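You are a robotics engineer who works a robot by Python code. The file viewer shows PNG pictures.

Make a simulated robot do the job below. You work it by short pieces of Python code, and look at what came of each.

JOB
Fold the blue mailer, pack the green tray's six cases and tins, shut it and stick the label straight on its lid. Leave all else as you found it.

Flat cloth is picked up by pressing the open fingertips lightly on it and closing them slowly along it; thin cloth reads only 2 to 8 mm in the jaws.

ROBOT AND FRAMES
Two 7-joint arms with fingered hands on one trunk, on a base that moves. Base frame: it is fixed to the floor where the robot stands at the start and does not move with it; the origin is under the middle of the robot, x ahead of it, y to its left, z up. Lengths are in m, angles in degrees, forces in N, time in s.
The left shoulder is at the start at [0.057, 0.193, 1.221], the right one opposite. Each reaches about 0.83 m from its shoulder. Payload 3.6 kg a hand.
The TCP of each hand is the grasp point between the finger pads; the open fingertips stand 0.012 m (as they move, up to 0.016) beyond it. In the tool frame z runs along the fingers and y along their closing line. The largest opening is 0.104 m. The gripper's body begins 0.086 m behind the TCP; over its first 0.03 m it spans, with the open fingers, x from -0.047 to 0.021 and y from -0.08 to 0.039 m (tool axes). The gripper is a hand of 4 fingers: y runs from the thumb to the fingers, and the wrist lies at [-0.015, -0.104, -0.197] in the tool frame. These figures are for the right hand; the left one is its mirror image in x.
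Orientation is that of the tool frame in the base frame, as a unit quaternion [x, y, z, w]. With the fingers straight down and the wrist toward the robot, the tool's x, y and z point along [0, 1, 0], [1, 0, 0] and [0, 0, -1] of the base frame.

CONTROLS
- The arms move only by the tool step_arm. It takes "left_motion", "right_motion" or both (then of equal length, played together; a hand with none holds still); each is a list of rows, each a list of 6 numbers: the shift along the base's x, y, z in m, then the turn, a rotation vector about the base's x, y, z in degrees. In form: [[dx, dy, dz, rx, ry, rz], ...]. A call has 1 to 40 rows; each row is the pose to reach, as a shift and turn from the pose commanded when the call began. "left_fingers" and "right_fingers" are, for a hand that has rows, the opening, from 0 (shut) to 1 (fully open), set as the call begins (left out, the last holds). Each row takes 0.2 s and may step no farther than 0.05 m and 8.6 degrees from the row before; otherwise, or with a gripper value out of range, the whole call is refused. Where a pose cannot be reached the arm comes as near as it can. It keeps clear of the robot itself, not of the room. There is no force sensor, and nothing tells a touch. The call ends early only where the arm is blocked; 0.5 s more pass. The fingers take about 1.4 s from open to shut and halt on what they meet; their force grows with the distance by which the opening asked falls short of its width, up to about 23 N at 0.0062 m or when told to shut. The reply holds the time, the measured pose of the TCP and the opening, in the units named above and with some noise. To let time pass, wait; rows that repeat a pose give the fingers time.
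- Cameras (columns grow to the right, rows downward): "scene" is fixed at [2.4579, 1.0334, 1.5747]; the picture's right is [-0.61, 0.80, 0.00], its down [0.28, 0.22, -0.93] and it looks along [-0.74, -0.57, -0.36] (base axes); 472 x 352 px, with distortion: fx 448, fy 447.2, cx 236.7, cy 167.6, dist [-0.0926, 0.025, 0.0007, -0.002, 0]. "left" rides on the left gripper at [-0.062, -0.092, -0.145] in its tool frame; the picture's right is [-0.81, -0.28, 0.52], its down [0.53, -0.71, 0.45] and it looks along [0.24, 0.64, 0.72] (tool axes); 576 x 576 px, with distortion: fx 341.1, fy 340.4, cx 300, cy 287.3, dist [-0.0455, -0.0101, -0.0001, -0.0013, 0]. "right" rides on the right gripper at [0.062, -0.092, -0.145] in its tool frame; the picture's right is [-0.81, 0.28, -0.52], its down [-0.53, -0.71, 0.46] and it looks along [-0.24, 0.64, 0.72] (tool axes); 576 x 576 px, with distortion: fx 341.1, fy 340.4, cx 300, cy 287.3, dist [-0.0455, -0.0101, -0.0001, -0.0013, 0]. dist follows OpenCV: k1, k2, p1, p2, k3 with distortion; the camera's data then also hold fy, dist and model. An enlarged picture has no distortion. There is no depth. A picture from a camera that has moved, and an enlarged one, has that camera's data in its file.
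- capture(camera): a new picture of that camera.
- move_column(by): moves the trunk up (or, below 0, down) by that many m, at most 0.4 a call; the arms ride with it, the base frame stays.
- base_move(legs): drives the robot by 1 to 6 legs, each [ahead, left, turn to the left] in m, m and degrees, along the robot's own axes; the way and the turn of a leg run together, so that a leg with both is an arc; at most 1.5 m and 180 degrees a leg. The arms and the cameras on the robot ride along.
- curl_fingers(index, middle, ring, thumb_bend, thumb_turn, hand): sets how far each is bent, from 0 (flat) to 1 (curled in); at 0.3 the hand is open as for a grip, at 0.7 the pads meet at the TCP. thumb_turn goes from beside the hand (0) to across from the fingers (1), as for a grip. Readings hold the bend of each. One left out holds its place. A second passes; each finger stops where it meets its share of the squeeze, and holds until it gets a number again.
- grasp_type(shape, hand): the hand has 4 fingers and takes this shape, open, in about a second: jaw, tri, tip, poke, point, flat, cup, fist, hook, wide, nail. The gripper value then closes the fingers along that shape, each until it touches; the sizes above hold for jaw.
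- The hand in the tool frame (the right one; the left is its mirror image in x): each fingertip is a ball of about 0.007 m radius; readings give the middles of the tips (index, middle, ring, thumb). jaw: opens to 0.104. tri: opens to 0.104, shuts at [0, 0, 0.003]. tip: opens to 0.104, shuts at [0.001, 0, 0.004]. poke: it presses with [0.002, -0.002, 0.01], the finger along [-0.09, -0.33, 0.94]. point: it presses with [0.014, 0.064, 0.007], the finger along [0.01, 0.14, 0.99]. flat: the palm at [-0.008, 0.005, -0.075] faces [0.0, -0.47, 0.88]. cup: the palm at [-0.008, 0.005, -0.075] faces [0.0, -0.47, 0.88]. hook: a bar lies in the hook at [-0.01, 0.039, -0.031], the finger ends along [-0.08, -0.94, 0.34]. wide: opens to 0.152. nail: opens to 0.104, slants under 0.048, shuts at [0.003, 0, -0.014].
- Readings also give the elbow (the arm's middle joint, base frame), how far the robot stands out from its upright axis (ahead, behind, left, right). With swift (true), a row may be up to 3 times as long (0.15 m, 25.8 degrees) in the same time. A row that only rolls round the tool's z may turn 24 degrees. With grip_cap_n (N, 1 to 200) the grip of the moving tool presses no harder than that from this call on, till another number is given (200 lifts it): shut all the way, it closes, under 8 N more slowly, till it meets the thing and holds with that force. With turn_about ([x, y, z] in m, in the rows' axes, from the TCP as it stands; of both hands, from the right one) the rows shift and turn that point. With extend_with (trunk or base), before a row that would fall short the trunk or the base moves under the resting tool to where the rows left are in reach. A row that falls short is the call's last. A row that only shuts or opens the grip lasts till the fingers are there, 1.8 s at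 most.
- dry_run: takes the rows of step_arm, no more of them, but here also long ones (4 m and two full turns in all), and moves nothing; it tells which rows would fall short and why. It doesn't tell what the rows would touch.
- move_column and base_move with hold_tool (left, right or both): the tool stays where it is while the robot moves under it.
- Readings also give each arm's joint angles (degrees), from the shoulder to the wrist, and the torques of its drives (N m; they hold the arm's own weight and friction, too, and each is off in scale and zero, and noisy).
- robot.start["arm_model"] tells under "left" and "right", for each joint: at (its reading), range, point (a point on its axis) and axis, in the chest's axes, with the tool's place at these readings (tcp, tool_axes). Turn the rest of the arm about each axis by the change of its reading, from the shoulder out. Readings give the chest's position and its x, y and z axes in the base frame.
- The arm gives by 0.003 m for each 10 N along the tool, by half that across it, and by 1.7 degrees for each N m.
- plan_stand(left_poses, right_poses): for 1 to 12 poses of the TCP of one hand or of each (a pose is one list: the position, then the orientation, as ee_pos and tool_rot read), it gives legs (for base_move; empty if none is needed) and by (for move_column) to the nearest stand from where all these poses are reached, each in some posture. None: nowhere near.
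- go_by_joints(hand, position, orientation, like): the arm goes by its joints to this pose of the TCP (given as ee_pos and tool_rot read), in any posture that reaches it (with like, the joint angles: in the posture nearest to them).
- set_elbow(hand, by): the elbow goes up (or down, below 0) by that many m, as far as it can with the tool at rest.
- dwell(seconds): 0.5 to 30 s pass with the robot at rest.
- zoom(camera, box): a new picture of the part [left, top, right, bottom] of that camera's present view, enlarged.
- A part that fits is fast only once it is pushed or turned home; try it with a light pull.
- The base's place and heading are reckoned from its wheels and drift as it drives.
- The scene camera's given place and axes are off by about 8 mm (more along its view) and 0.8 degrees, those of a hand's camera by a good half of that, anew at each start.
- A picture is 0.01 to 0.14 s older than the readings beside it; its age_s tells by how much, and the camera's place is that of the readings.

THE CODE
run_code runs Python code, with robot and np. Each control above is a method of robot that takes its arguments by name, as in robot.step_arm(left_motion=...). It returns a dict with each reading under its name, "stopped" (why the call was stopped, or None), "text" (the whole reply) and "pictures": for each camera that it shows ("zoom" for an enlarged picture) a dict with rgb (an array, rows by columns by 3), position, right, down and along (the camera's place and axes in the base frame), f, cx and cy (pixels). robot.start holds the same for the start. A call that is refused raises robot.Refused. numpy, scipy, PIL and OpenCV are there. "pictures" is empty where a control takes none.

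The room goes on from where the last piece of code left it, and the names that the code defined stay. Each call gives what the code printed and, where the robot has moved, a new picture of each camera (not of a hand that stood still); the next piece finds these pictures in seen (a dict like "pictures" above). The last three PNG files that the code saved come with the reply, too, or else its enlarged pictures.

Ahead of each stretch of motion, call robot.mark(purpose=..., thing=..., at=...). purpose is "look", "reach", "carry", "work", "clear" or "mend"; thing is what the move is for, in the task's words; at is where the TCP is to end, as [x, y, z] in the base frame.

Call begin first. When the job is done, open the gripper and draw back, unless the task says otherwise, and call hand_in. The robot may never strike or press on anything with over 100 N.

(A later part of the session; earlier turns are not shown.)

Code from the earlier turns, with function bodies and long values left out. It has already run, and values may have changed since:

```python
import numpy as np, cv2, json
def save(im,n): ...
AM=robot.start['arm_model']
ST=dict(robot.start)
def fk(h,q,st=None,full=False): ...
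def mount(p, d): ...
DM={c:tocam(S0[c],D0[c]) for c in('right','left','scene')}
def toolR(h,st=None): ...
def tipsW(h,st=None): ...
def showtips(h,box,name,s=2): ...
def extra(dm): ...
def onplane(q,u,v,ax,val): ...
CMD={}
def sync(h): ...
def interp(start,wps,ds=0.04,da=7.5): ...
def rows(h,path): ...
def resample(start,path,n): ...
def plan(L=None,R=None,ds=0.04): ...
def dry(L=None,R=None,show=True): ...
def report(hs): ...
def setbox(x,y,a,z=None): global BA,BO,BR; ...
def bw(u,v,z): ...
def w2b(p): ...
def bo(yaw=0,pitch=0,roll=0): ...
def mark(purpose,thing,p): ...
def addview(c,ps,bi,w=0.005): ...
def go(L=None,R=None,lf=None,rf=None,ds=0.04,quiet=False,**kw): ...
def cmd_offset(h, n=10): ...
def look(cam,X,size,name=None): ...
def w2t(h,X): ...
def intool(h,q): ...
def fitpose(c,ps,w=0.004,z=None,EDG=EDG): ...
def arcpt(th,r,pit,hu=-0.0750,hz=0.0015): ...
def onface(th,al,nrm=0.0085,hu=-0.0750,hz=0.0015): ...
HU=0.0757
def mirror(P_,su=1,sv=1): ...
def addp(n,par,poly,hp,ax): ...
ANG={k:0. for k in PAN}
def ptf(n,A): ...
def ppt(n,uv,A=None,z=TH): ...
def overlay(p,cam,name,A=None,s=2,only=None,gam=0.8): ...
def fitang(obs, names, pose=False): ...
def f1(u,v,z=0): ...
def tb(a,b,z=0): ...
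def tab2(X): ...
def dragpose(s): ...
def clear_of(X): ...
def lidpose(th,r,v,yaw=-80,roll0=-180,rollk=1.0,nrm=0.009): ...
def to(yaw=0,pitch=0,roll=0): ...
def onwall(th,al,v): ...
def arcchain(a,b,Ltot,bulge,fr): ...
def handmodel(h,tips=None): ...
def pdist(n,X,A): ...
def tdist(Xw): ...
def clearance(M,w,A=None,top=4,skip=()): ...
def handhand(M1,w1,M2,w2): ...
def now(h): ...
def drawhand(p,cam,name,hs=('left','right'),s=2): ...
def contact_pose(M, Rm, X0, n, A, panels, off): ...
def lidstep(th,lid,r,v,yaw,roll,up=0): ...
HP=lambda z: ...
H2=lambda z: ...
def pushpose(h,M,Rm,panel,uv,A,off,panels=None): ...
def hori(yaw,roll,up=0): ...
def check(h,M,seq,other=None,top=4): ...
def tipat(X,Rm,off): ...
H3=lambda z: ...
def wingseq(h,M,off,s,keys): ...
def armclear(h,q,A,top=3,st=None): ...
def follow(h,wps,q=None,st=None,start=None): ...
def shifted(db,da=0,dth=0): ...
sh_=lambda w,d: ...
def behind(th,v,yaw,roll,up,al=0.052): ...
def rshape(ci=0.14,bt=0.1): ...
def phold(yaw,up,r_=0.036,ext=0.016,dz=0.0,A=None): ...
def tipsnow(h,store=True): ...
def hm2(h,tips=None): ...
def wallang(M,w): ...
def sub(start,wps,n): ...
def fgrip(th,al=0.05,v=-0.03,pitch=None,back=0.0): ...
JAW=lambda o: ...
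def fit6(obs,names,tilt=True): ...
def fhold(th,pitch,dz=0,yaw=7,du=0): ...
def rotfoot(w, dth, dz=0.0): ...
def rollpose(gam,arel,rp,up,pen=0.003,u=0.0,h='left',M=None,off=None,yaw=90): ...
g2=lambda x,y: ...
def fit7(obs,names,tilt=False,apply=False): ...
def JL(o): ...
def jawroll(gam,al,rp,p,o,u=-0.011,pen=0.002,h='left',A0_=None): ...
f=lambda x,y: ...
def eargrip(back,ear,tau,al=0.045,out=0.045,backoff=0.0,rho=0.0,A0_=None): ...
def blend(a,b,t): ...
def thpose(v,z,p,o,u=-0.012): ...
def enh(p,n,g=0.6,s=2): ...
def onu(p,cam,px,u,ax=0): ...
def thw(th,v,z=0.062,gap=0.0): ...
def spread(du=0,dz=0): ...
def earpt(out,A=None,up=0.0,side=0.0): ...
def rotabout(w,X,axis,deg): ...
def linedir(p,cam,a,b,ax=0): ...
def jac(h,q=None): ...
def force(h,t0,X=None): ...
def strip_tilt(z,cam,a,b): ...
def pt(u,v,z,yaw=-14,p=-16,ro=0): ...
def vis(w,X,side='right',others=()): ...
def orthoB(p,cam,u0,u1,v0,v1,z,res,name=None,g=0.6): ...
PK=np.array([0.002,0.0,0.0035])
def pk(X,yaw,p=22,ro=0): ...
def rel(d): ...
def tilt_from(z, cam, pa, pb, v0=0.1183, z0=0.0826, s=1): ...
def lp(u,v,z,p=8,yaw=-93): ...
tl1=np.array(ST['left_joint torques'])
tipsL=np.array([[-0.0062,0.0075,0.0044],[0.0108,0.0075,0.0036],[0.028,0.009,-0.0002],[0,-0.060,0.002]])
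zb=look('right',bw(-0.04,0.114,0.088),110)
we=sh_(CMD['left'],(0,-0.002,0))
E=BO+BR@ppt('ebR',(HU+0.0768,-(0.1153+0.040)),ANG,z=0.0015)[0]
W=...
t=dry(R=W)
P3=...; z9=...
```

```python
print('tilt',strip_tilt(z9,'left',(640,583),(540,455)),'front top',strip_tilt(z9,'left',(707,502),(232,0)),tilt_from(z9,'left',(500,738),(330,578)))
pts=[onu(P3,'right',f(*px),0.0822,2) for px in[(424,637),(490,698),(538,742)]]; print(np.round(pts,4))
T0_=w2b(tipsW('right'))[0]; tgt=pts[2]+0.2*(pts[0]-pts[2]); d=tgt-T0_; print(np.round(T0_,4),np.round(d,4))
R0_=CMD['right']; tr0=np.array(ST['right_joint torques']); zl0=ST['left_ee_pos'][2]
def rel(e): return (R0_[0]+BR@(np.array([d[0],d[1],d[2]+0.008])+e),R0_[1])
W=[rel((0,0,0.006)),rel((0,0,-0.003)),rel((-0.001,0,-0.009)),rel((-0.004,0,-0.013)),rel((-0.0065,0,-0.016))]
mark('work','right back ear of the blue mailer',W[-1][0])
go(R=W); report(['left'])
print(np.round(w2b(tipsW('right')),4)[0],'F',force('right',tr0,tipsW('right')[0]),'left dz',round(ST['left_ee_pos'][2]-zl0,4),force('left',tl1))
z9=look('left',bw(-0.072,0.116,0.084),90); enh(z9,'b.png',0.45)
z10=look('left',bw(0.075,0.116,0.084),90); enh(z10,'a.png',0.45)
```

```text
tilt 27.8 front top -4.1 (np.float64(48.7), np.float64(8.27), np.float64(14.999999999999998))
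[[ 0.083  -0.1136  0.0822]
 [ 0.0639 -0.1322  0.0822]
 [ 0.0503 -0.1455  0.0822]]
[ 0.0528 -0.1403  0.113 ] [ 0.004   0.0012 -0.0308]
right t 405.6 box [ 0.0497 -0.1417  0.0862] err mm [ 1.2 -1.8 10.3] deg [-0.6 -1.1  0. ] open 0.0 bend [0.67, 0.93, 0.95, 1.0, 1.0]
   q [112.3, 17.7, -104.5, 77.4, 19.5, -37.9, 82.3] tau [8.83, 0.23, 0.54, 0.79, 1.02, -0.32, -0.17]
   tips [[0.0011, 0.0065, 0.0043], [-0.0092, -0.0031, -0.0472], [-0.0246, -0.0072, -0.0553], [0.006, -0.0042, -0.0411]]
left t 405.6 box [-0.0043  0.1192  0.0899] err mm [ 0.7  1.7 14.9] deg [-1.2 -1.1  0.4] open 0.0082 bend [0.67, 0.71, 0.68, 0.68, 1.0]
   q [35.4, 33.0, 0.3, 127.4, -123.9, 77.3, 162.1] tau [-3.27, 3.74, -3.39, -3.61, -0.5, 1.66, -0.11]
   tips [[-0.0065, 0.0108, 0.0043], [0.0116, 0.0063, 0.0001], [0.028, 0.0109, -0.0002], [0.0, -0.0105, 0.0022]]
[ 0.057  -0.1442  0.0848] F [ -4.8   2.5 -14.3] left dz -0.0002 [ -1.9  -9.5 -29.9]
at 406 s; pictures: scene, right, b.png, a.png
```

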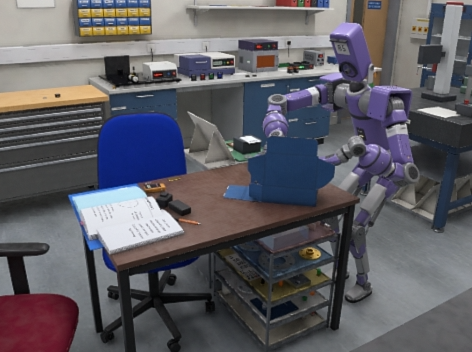

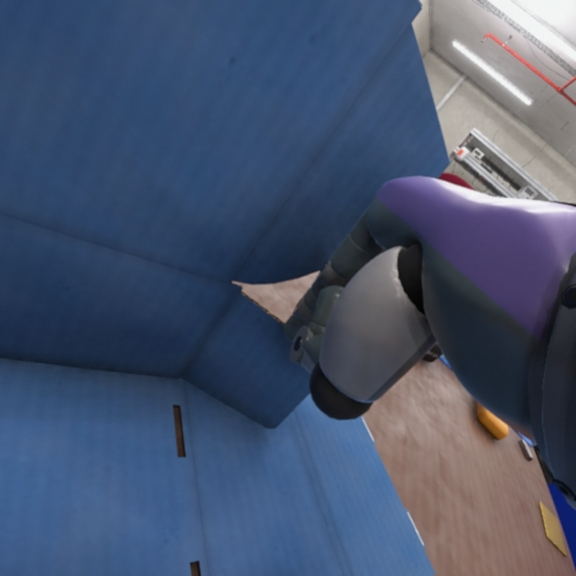

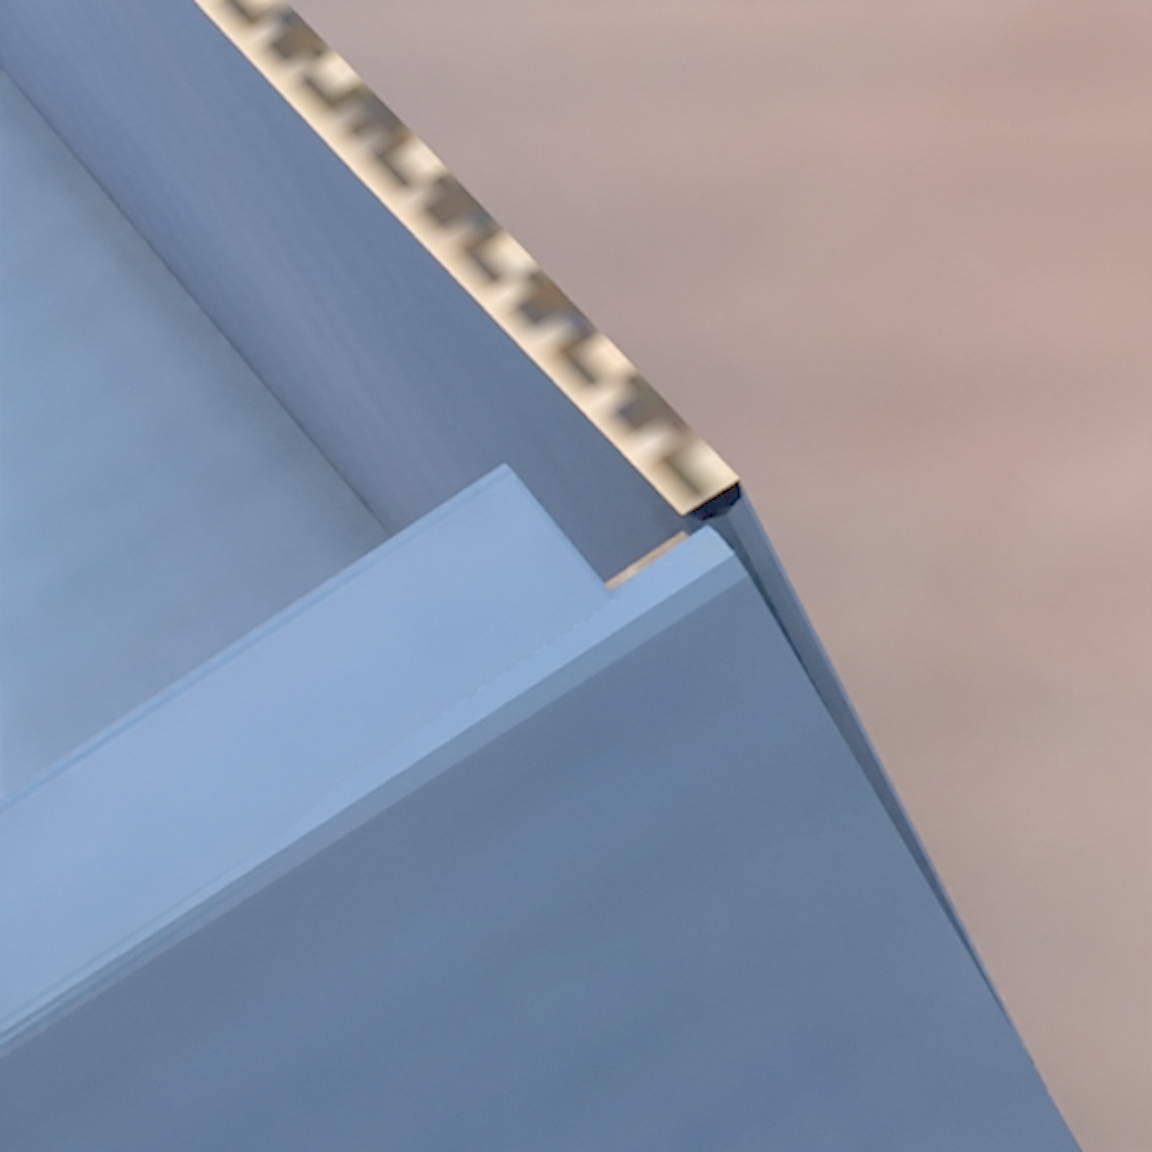

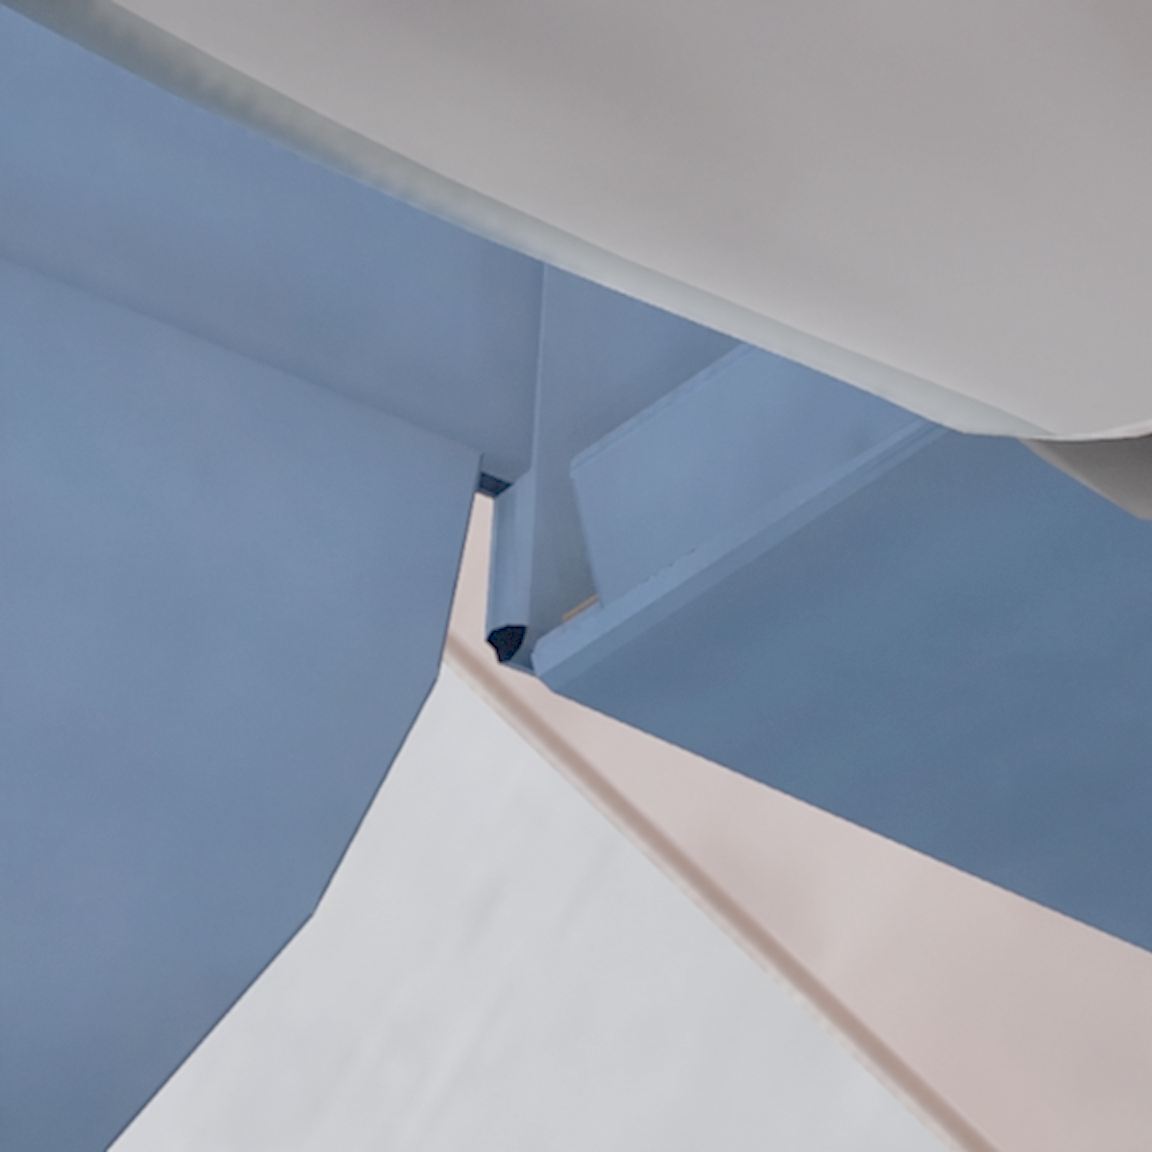

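```python
ANG.update(back=88,front=87.5,lid=0,ebR=42)
MPK=hm2('right',np.array([PK,[-0.0092,-0.0031,-0.0472],[-0.0246,-0.0072,-0.0553],[0.006,-0.0042,-0.0411]])); ML0=hm2('left'); wLn=(np.array(ST['left_ee_pos']),toolR('left'))
nm,Pp,r=MPK; k=[i for i,n in enumerate(nm) if n not in('indexT',)]; Mk=([nm[i] for i in k],Pp[k],r[k])
for u in(0.0,0.02):
 for yaw in(10,25,40):
  for p_ in(15,28):
    for ro in(15,30):
        w=pk(bw(u,0.1035,0.016),yaw,p_,ro)
        c=clearance(Mk,w,top=2); hh=handhand(MPK,w,ML0,wLn)
        q,e,an=follow('right',[pk(bw(0.04,-0.10,0.12),-20,22),pk(bw(0.01,0.0,0.10),(yaw-20)/2,p_,ro/2),w])[-1]
        print(u,yaw,p_,ro,c,hh,np.round(q,0),round(e,3),armclear('right',q,ANG,1)[0],np.round(BR.T@w[1]@np.array([-0.08,-0.4,0.91]),2))
```

```text
0.0 10 15 15 [(-0.7, 'iwL', 'index7'), (1.9, 'ebL', 'index7')] (-14, 'palm', 'middle6') [ 111.   14. -115.   91.   35.  -14.   68.] 0.0 [(57, 'front', 9)] [-0.18  0.15 -0.97]
0.0 10 15 30 [(-12.3, 'front', 'ringw'), (1.3, 'iwL', 'index7')] (7, 'palm', 'middle6') [ 116.   10. -128.   82.   50.    8.   73.] 0.0 [(36, 'front', 9)] [-0.22  0.39 -0.89]
0.0 10 28 15 [(-9.1, 'front', 'palm'), (0.1, 'iwL', 'index7')] (-10, 'palm', 'index6') [  94.   21. -101.   94.    2.  -14.   81.] 0.0 [(58, 'front', 9)] [ 0.04  0.19 -0.98]
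0.0 10 28 30 [(-15.6, 'front', 'ringw'), (2.4, 'iwL', 'index7')] (10, 'palm', 'index6') [  94.   21. -101.   87.   12.   -2.   84.] 0.0 [(46, 'front', 9)] [-0.    0.43 -0.9 ]
0.0 25 15 15 [(-3.5, 'iwL', 'index6'), (-1.1, 'ebL', 'index5')] (-16, 'palm', 'middle6') [ 124.    2. -137.   80.   46.   14.   67.] 0.0 [(45, 'front', 9)] [-0.21  0.1  -0.97]
0.0 25 15 30 [(-1.3, 'front', 'ringw'), (-0.8, 'iwL', 'index7')] (5, 'palm', 'ring6') [ 122.   -3. -145.   67.   44.   34.   86.] 0.001 [(21, 'front', 9)] [-0.32  0.32 -0.89]
0.0 25 28 15 [(-17.8, 'front', 'ringw'), (-1.5, 'iwL', 'index7')] (-8, 'palm', 'index6') [ 105.   17. -112.   83.   14.    8.   74.] 0.0 [(35, 'front', 9)] [-0.01  0.19 -0.98]
0.0 25 28 30 [(-29.1, 'front', 'ringw'), (0.7, 'iwL', 'index7')] (13, 'palm', 'index6') [ 106.   13. -118.   73.   22.   22.   84.] 0.0 [(15, 'front', 9)] [-0.11  0.42 -0.9 ]
0.0 40 15 15 [(-8.1, 'iwL', 'index5'), (-5.7, 'ebL', 'index5')] (-17, 'palm', 'middle6') [ 97.   9. -90.  66. 119. -44. -49.] 0.001 [(39, 'front', 9)] [-0.23  0.04 -0.97]
0.0 40 15 30 [(-3.6, 'iwL', 'index6'), (-1.1, 'ebL', 'index6')] (0, 'palm', 'ring6') [ 94.   1. -83.  45. 127. -60. -53.] 0.001 [(23, 'front', 9)] [-0.39  0.23 -0.89]
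0.0 40 28 15 [(-13.2, 'front', 'ringw'), (-3.6, 'iwL', 'index6')] (-5, 'index0', 'middle6') [ 111.    8. -124.   68.   17.   32.   76.] 0.001 [(10, 'front', 9)] [-0.06  0.18 -0.98]
0.0 40 28 30 [(-18.1, 'front', 'wrist'), (-1.1, 'iwL', 'index7')] (10, 'index1', 'ring7') [ 109.    2. -130.   53.   22.   47.   89.] 0.001 [(-13, 'front', 9)] [-0.22  0.37 -0.9 ]
0.02 10 15 15 [(-0.7, 'iwL', 'index7'), (1.9, 'ebL', 'index7')] (-15, 'palm', 'ring6') [ 112.   10. -117.   85.   39.  -11.   67.] 0.0 [(48, 'front', 9)] [-0.18  0.15 -0.97]
0.02 10 15 30 [(-5.8, 'front', 'ringw'), (1.3, 'iwL', 'index7')] (6, 'palm', 'ring6') [ 118.    5. -131.   76.   51.   12.   76.] 0.001 [(26, 'front', 9)] [-0.22  0.39 -0.89]
0.02 10 28 15 [(-17.9, 'front', 'ringw'), (0.1, 'iwL', 'index7')] (-11, 'palm', 'middle6') [  95.   18. -101.   89.    4.  -13.   81.] 0.0 [(41, 'front', 9)] [ 0.04  0.19 -0.98]
0.02 10 28 30 [(-32.1, 'front', 'ringw'), (2.4, 'iwL', 'index7')] (10, 'palm', 'middle6') [  95.   18. -102.   82.   14.    0.   85.] 0.0 [(28, 'front', 9)] [-0.    0.43 -0.9 ]
0.02 25 15 15 [(-3.5, 'iwL', 'index6'), (-1.1, 'ebL', 'index5')] (-15, 'palm', 'ring6') [ 124.   -2. -139.   74.   47.   17.   71.] 0.001 [(40, 'front', 9)] [-0.21  0.1  -0.97]
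0.02 25 15 30 [(-0.8, 'iwL', 'index7'), (1.8, 'ebL', 'index7')] (6, 'palm', 'ring6') [ 120.   -6. -145.   60.   41.   36.   91.] 0.001 [(18, 'front', 9)] [-0.32  0.32 -0.89]
0.02 25 28 15 [(-17.2, 'front', 'ringw'), (-1.5, 'iwL', 'index7')] (-8, 'palm', 'middle6') [ 105.   13. -113.   78.   15.   10.   76.] 0.0 [(20, 'front', 9)] [-0.01  0.19 -0.98]
0.02 25 28 30 [(-18.9, 'front', 'ringw'), (0.7, 'iwL', 'index7')] (11, 'palm', 'ring6') [ 106.    9. -119.   67.   23.   25.   86.] 0.001 [(-1, 'front', 9)] [-0.11  0.42 -0.9 ]
0.02 40 15 15 [(-8.1, 'iwL', 'index5'), (-5.7, 'ebL', 'index5')] (-14, 'palm', 'ring6') [ 97.   4. -88.  58. 120. -46. -52.] 0.001 [(41, 'front', 9)] [-0.23  0.04 -0.97]
0.02 40 15 30 [(-7.8, 'back', 'ring1'), (-3.6, 'iwL', 'index6')] (7, 'palm', 'ring6') [ 95.  -6. -82.  32. 128. -65. -58.] 0.003 [(29, 'front', 8)] [-0.39  0.23 -0.89]
0.02 40 28 15 [(-3.6, 'iwL', 'index6'), (-2.4, 'front', 'ringw')] (-5, 'index0', 'ring7') [ 110.    4. -124.   61.   17.   34.   78.] 0.001 [(3, 'front', 9)] [-0.06  0.18 -0.98]
0.02 40 28 30 [(-19.4, 'front', 'wrist'), (-1.1, 'iwL', 'index7')] (11, 'palm', 'ring6') [ 108.   -3. -130.   44.   21.   51.   92.] 0.002 [(-15, 'front', 9)] [-0.22  0.37 -0.9 ]
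at 406 s; pictures: none, as the robot has not moved
```

```python
res=[]
for u in(0.015,0.03):
 for yaw in(-5,5,15,25):
  for p_ in(4,9,14):
    for ro in(34,42):
        w=pk(bw(u,0.1035,0.020),yaw,p_,ro)
        k2=[i for i,n in enumerate(nm) if n not in('indexT','index7')]
        c=clearance(([nm[i] for i in k2],Pp[k2],r[k2]),w,top=1)[0]; hh=handhand(MPK,w,ML0,wLn)
        if min(c[0],hh[0])<4: continue
        q,e,an=follow('right',[pk(bw(0.04,-0.10,0.12),-20,22),pk(bw(0.02,0.0,0.09),(yaw-20)/2,p_,ro/2),w])[-1]
        print(u,yaw,p_,ro,c,hh,np.round(q,0),round(e,3),armclear('right',q,ANG,1)[0],np.round(BR.T@w[1]@np.array([-0.08,-0.4,0.91]),2))
```

```text
0.015 5 4 34 (4.8, 'iwL', 'index6') (10, 'palm', 'ring6') [100.  11. -96.  72. 108. -30.  -1.] 0.001 [(38, 'front', 9)] [-0.37  0.43 -0.82]
0.015 15 9 42 (4.7, 'front', 'ringw') (21, 'palm', 'ring6') [ 119.   -5. -145.   57.   39.   39.  106.] 0.001 [(10, 'front', 9)] [-0.4   0.5  -0.77]
at 406 s; pictures: none, as the robot has not moved
```

```python
Xn=w2b(tipsW('right'))[0]
O=(13,10,35)
W=[pk(bw(Xn[0]-0.006,Xn[1],0.108),-26,22),pk(bw(0.025,-0.07,0.108),-12,17,10),pk(bw(0.02,0.0,0.08),2,13,24),pk(bw(0.02,0.06,0.042),*O),pk(bw(0.02,0.092,0.029),*O)]
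cur=CMD['right']
for w,(q,e,an) in zip(W,follow('right',W)):
    cs=[(clearance(MPK,p,top=1)[0],handhand(MPK,p,ML0,wLn)) for p in interp(cur,[w],0.01)]; cur=w
    print(np.round(q,0),round(e,4),min(c[0] for c in cs),min(c[1] for c in cs),armclear('right',q,ANG,1)[0])
we_=pk(bw(0.02,0.115,0.024),*O); print(clearance(Mk,pk(bw(0.02,0.1035,0.027),*O)),handhand(MPK,we_,ML0,wLn))
print(dry(R=W+[we_]))
```

```text
[ 117.   19. -106.   78.   27.  -37.   78.] 0.0001 (-3.7, 'ebR', 'indexT') (99, 'cam', 'index2') [(124, 'front', 9)]
[ 122.   23. -112.   87.   44.  -22.   70.] 0.0004 (7.8, 'dfR', 'index4') (116, 'cam', 'index1') [(140, 'front', 9)]
[109.  21. -99.  79. 102. -23.   4.] 0.0021 (19.2, 'lid', 'middle3') (77, 'index7', 'ring5') [(103, 'front', 9)]
[ 96.  12. -85.  62. 119. -41. -23.] 0.0008 (6.5, 'lid', 'middle2') (44, 'index4', 'ring6') [(46, 'front', 9)]
[ 95.  11. -88.  66. 116. -36. -19.] 0.0002 (6.0, 'back', 'middle2') (18, 'palm', 'ring5') [(33, 'front', 9)]
[(1.1, 'iwL', 'index7'), (3.6, 'ebL', 'index7'), (5.9, 'back', 'middle2'), (7.1, 'owL', 'index7')] (1, 'palm', 'ring6')
every row is in reach
every row is in reach
at 406 s; pictures: scene
```

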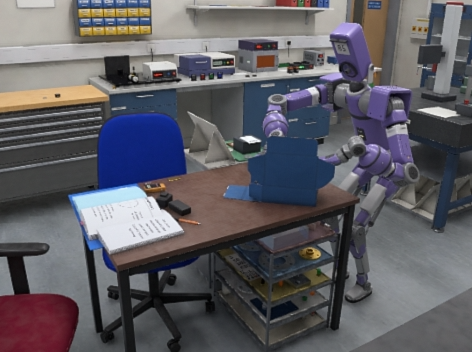

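```python
mark('reach','left inner wall of the blue mailer',W[-1][0]); zl0=ST['left_ee_pos'][2]
go(R=W); report(['left'])
print(np.round(w2b(tipsW('right')),4)[0],'left dz',round(ST['left_ee_pos'][2]-zl0,4),force('left',tl1))
z9=look('left',bw(-0.072,0.116,0.084),90); z10=look('left',bw(0.075,0.116,0.084),90); save(np.clip((np.hstack([z9['rgb'],z10['rgb']])/255.)**0.45*255,0,255).astype(np.uint8),'b.png')
za=look('right',bw(-0.0735,0.114,0.083),60); enh(za,'a.png',0.5)
```

```text
right t 409.0 box [0.0202 0.0876 0.0303] err mm [-0.  -0.8 -0.4] deg [-0. -0. -0.] open 0.0 bend [0.71, 0.93, 0.95, 1.0, 1.0]
   q [122.9, -2.0, -141.9, 66.3, 40.2, 28.5, 99.9] tau [18.36, -0.1, 4.75, -2.66, 0.3, 0.53, -0.01]
   tips [[0.0028, 0.001, 0.003], [-0.0092, -0.0031, -0.0472], [-0.0246, -0.0072, -0.0553], [0.006, -0.0042, -0.0411]]
left t 409.0 box [-0.0039  0.1186  0.0917] err mm [ 1.   1.1 16.7] deg [-1.2 -0.8  0.5] open 0.0073 bend [0.68, 0.72, 0.68, 0.68, 1.0]
   q [35.4, 32.9, 0.2, 127.4, -123.9, 77.2, 162.2] tau [-3.13, 4.68, -2.92, -3.71, -0.86, 2.14, -0.17]
   tips [[-0.0062, 0.01, 0.0042], [0.0116, 0.0059, -0.0008], [0.028, 0.0109, -0.0002], [0.0, -0.0105, 0.0022]]
[0.0208 0.0917 0.0296] left dz 0.0018 [ -1.   -6.7 -29.1]
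at 409 s; pictures: scene, right, b.png, a.png
```

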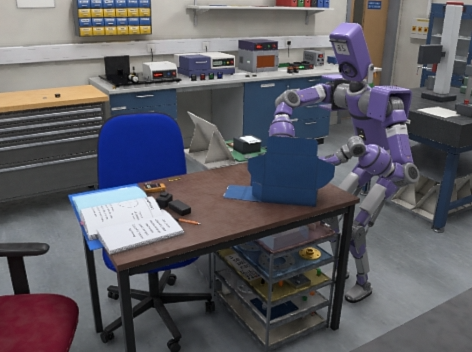

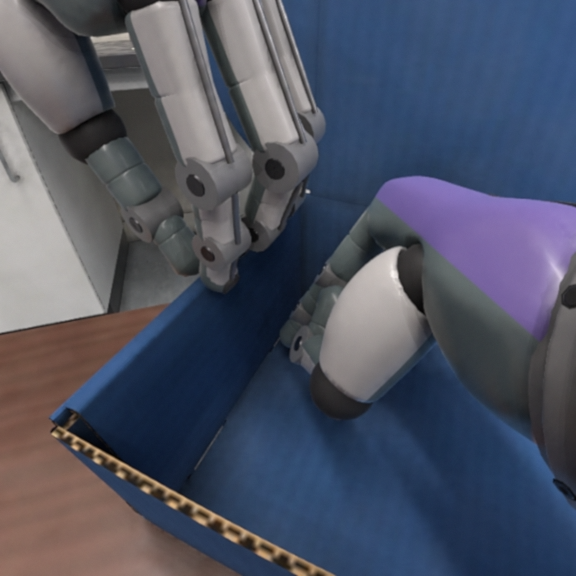

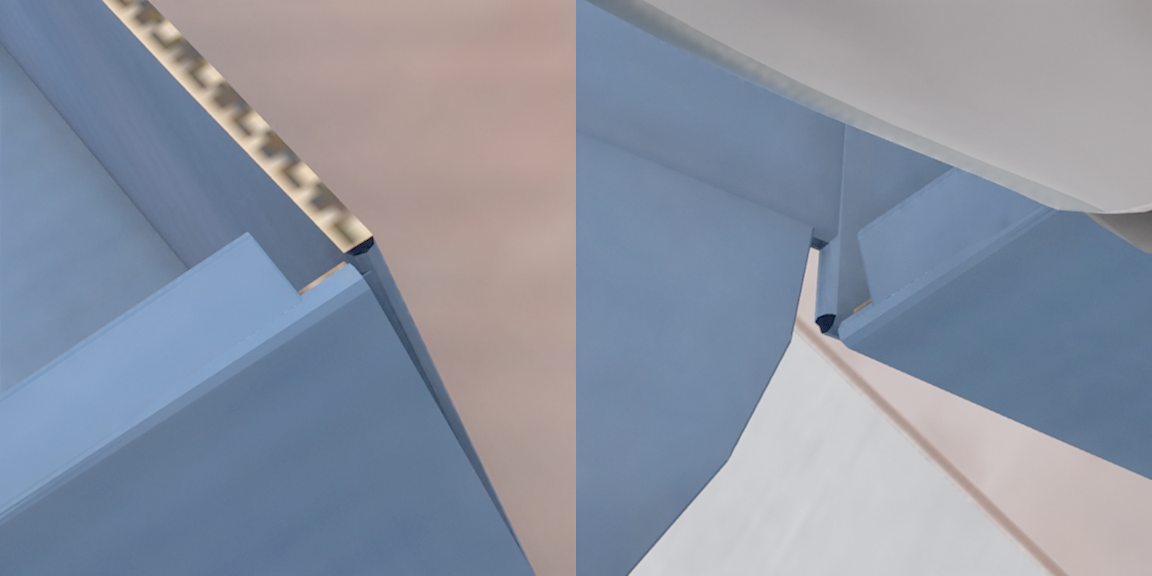

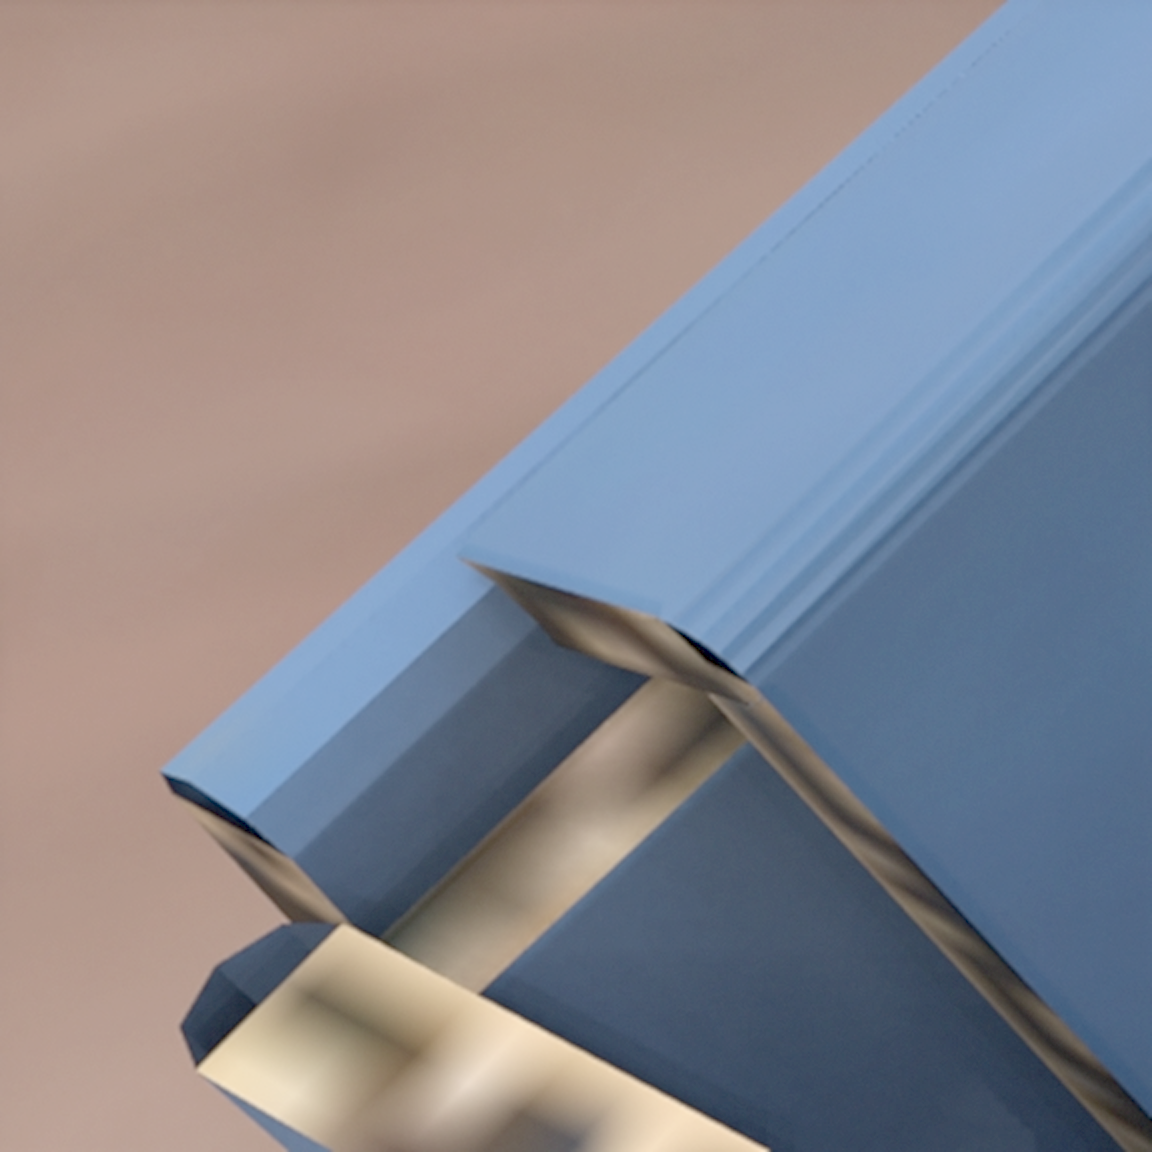

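```python
z1=look('right',bw(-0.045,0.110,0.004),90); enh(z1,'a.png',0.4); print(np.round(w2b(mount(z1,DM['right'])['position']),3),'tilt',strip_tilt(za,'right',(462,558),(665,620)),strip_tilt(za,'right',(345,924),(770,1150)))
orthoB(z1,'right',-0.066,-0.018,0.10,0.125,0.0028,0.00005,'b.png',g=0.4);
```

```text
[-0.094  0.036  0.167] tilt 20.8 4.6
at 409 s; pictures: a.png, b.png
```

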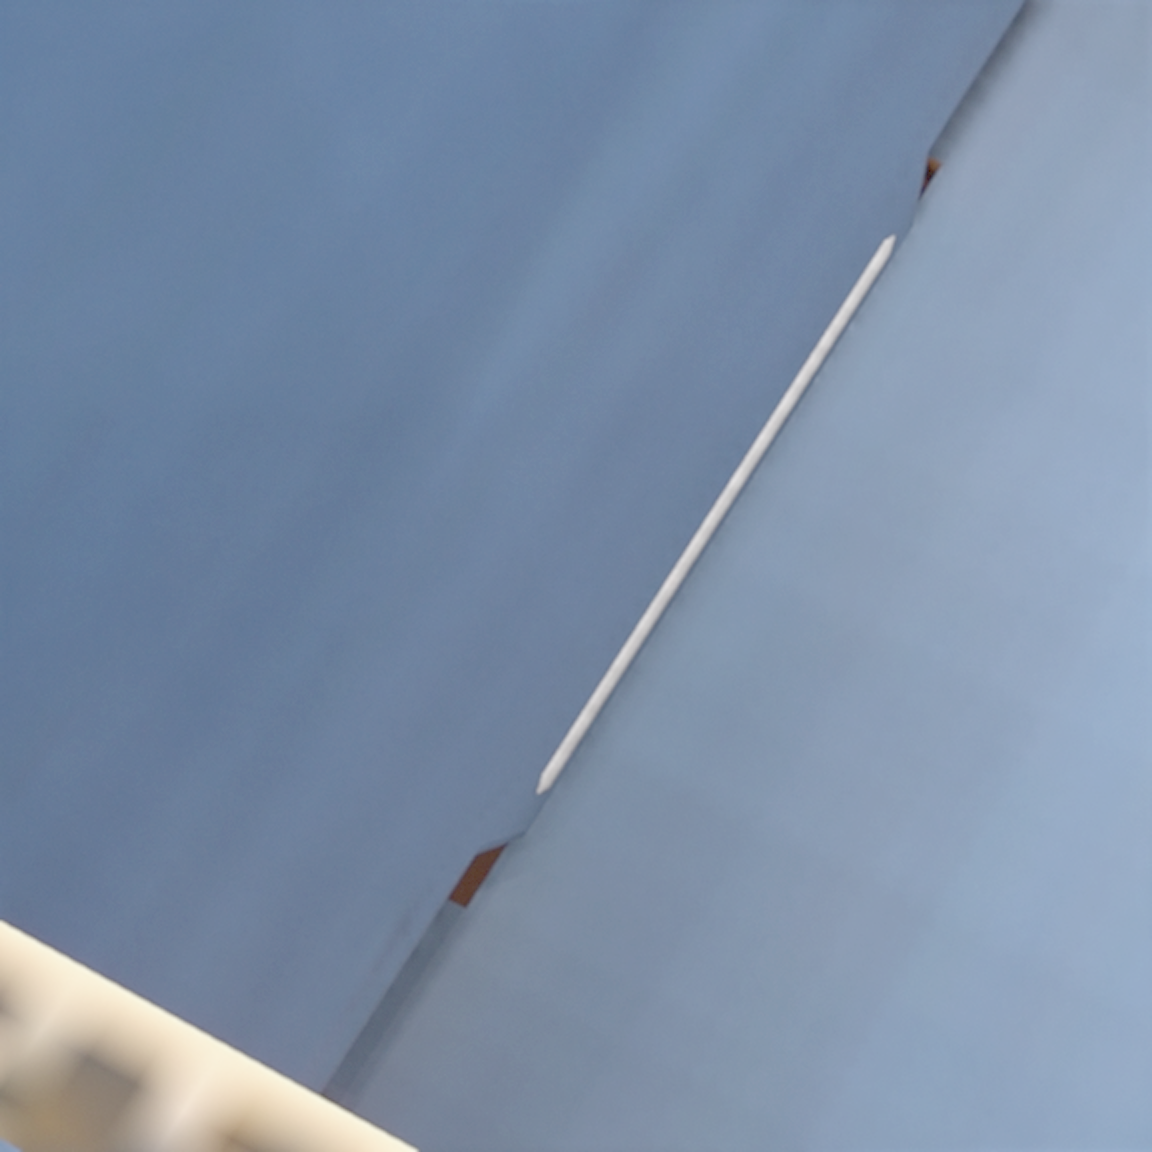

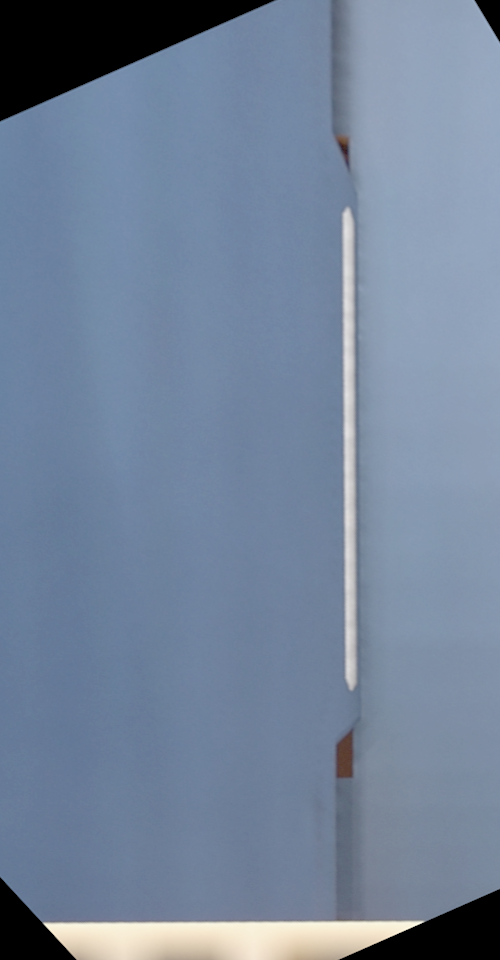

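```python
tr0=np.array(ST['right_joint torques']); zl0=ST['left_ee_pos'][2]
W=[pk(bw(0.02,0.103,0.028),*O),pk(bw(0.02,0.107,0.026),*O),pk(bw(0.02,0.111,0.024),*O)]
mark('work','left inner wall of the blue mailer',W[-1][0])
go(R=W); report(['left'])
print(np.round(w2b(tipsW('right')),4)[0],'F',force('right',tr0,tipsW('right')[0]),'left dz',round(ST['left_ee_pos'][2]-zl0,4),force('left',tl1))
z1=look('right',bw(-0.045,0.110,0.004),90); enh(z1,'a.png',0.4); za=look('right',bw(-0.0735,0.114,0.083),80); enh(za,'b.png',0.5)
```

```text
right t 410.1 box [0.0212 0.099  0.0265] err mm [ 1.  -8.3  0.8] deg [-0.4 -0.3 -0.7] open 0.0 bend [0.71, 0.93, 0.95, 1.0, 1.0]
   q [120.8, -0.1, -136.5, 68.4, 32.3, 23.6, 103.3] tau [13.11, -5.74, 6.26, 2.89, 0.1, 2.32, 0.14]
   tips [[0.0015, -0.0006, 0.0034], [-0.0092, -0.0031, -0.0472], [-0.0246, -0.0072, -0.0553], [0.006, -0.0042, -0.0411]]
left t 410.1 box [-0.0039  0.1182  0.0916] err mm [ 1.1  0.7 16.6] deg [-1.2 -1.   0.4] open 0.0073 bend [0.68, 0.72, 0.68, 0.68, 1.0]
   q [35.4, 33.0, 0.3, 127.4, -123.9, 77.3, 162.2] tau [-2.94, 3.81, -3.14, -4.01, -0.76, 1.97, -0.07]
   tips [[-0.0062, 0.01, 0.0042], [0.0116, 0.0059, -0.0008], [0.028, 0.0109, -0.0002], [0.0, -0.0105, 0.0022]]
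[0.0205 0.1021 0.0245] F [-2.4 11.4 -2.9] left dz -0.0001 [ -0.8  -9.8 -30.4]
at 410 s; pictures: scene, right, a.png, b.png
```

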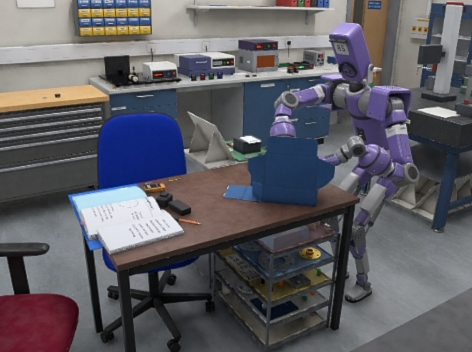

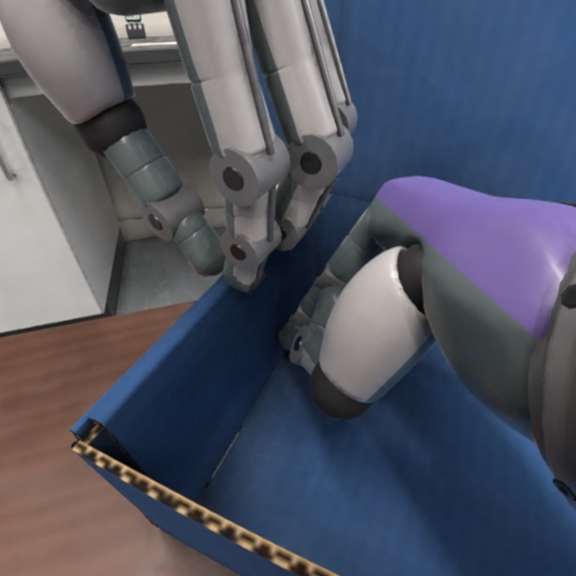

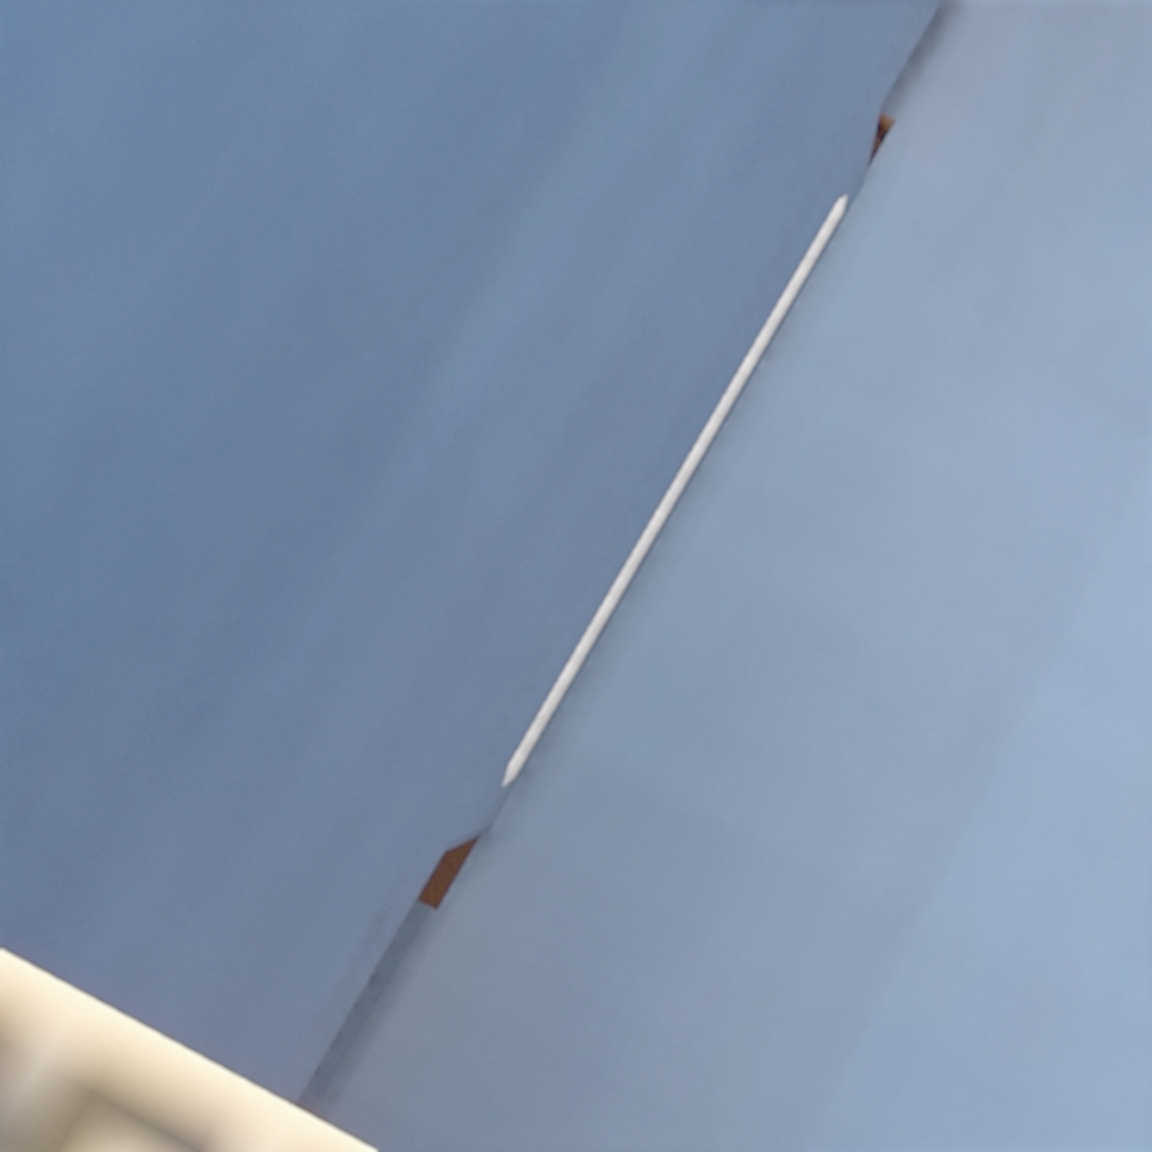

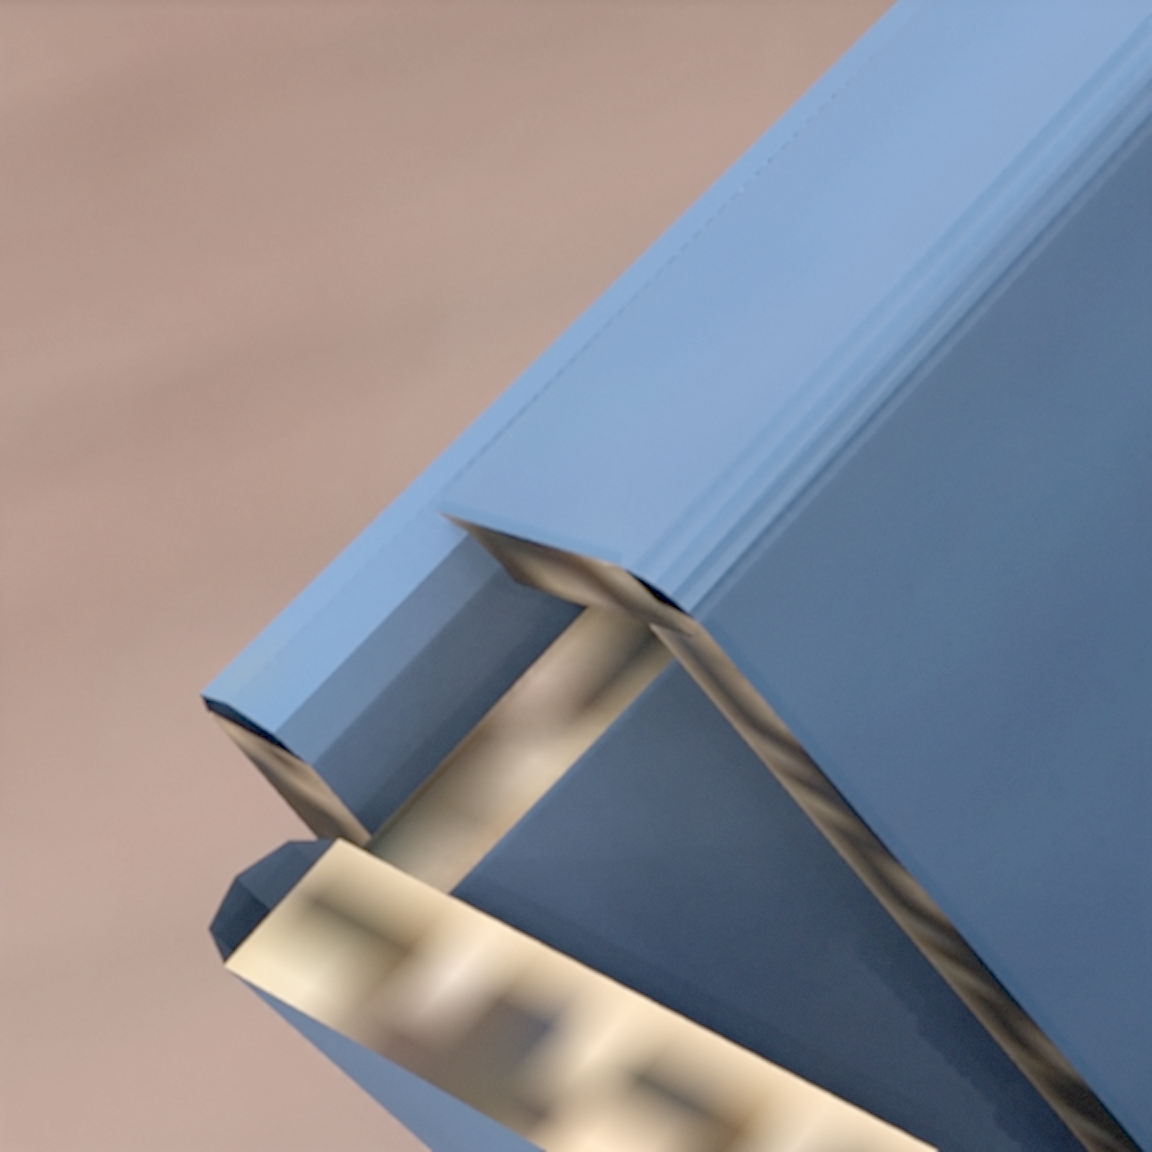

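```python
wr=pk(bw(0.02,0.1165,0.022),*O); wl=sh_(CMD['left'],(0,0,0.0045))
mark('work','left inner wall of the blue mailer',wr[0])
go(R=sub(CMD['right'],[wr],3),L=sub(CMD['left'],[wl],3))
print(np.round(w2b(tipsW('right')),4)[0],'F',force('right',tr0,tipsW('right')[0]),'left dz',round(ST['left_ee_pos'][2]-zl0,4),force('left',tl1))
z1=look('right',bw(-0.045,0.110,0.004),90); enh(z1,'a.png',0.4); za=look('right',bw(-0.0735,0.114,0.083),80); enh(za,'b.png',0.5)
```

```text
left t 411.2 box [-0.0031  0.1185  0.082 ] err mm [1.9 1.  2.5] deg [ 0.  -0.2  0.3] open 0.0075 bend [0.7, 0.43, 0.68, 0.68, 1.0]
   q [35.6, 32.9, -0.2, 126.5, -123.8, 77.8, 162.0] tau [5.76, 5.17, 3.04, 3.29, 0.01, -0.96, -0.06]
   tips [[-0.0064, 0.008, 0.0037], [0.0131, 0.0377, 0.0101], [0.028, 0.0109, -0.0002], [0.0009, -0.0146, 0.0039]]
right t 411.2 box [0.0226 0.1079 0.0232] err mm [ 2.3 -4.9 -0.5] deg [-0.3 -0.1  0. ] open 0.0 bend [0.7, 0.93, 0.95, 1.0, 1.0]
   q [119.0, 1.0, -132.9, 69.1, 25.2, 21.6, 107.4] tau [16.46, -2.88, 6.92, 0.45, 0.33, 1.18, 0.03]
   tips [[0.0022, 0.0015, 0.0033], [-0.0092, -0.0031, -0.0472], [-0.0246, -0.0072, -0.0553], [0.006, -0.0042, -0.0411]]
[0.0238 0.1118 0.022 ] F [-0.8  6.1  1. ] left dz -0.0097 [-0.5 -2.2 -2.8]
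at 411 s; pictures: scene, right, left, a.png, b.png
```

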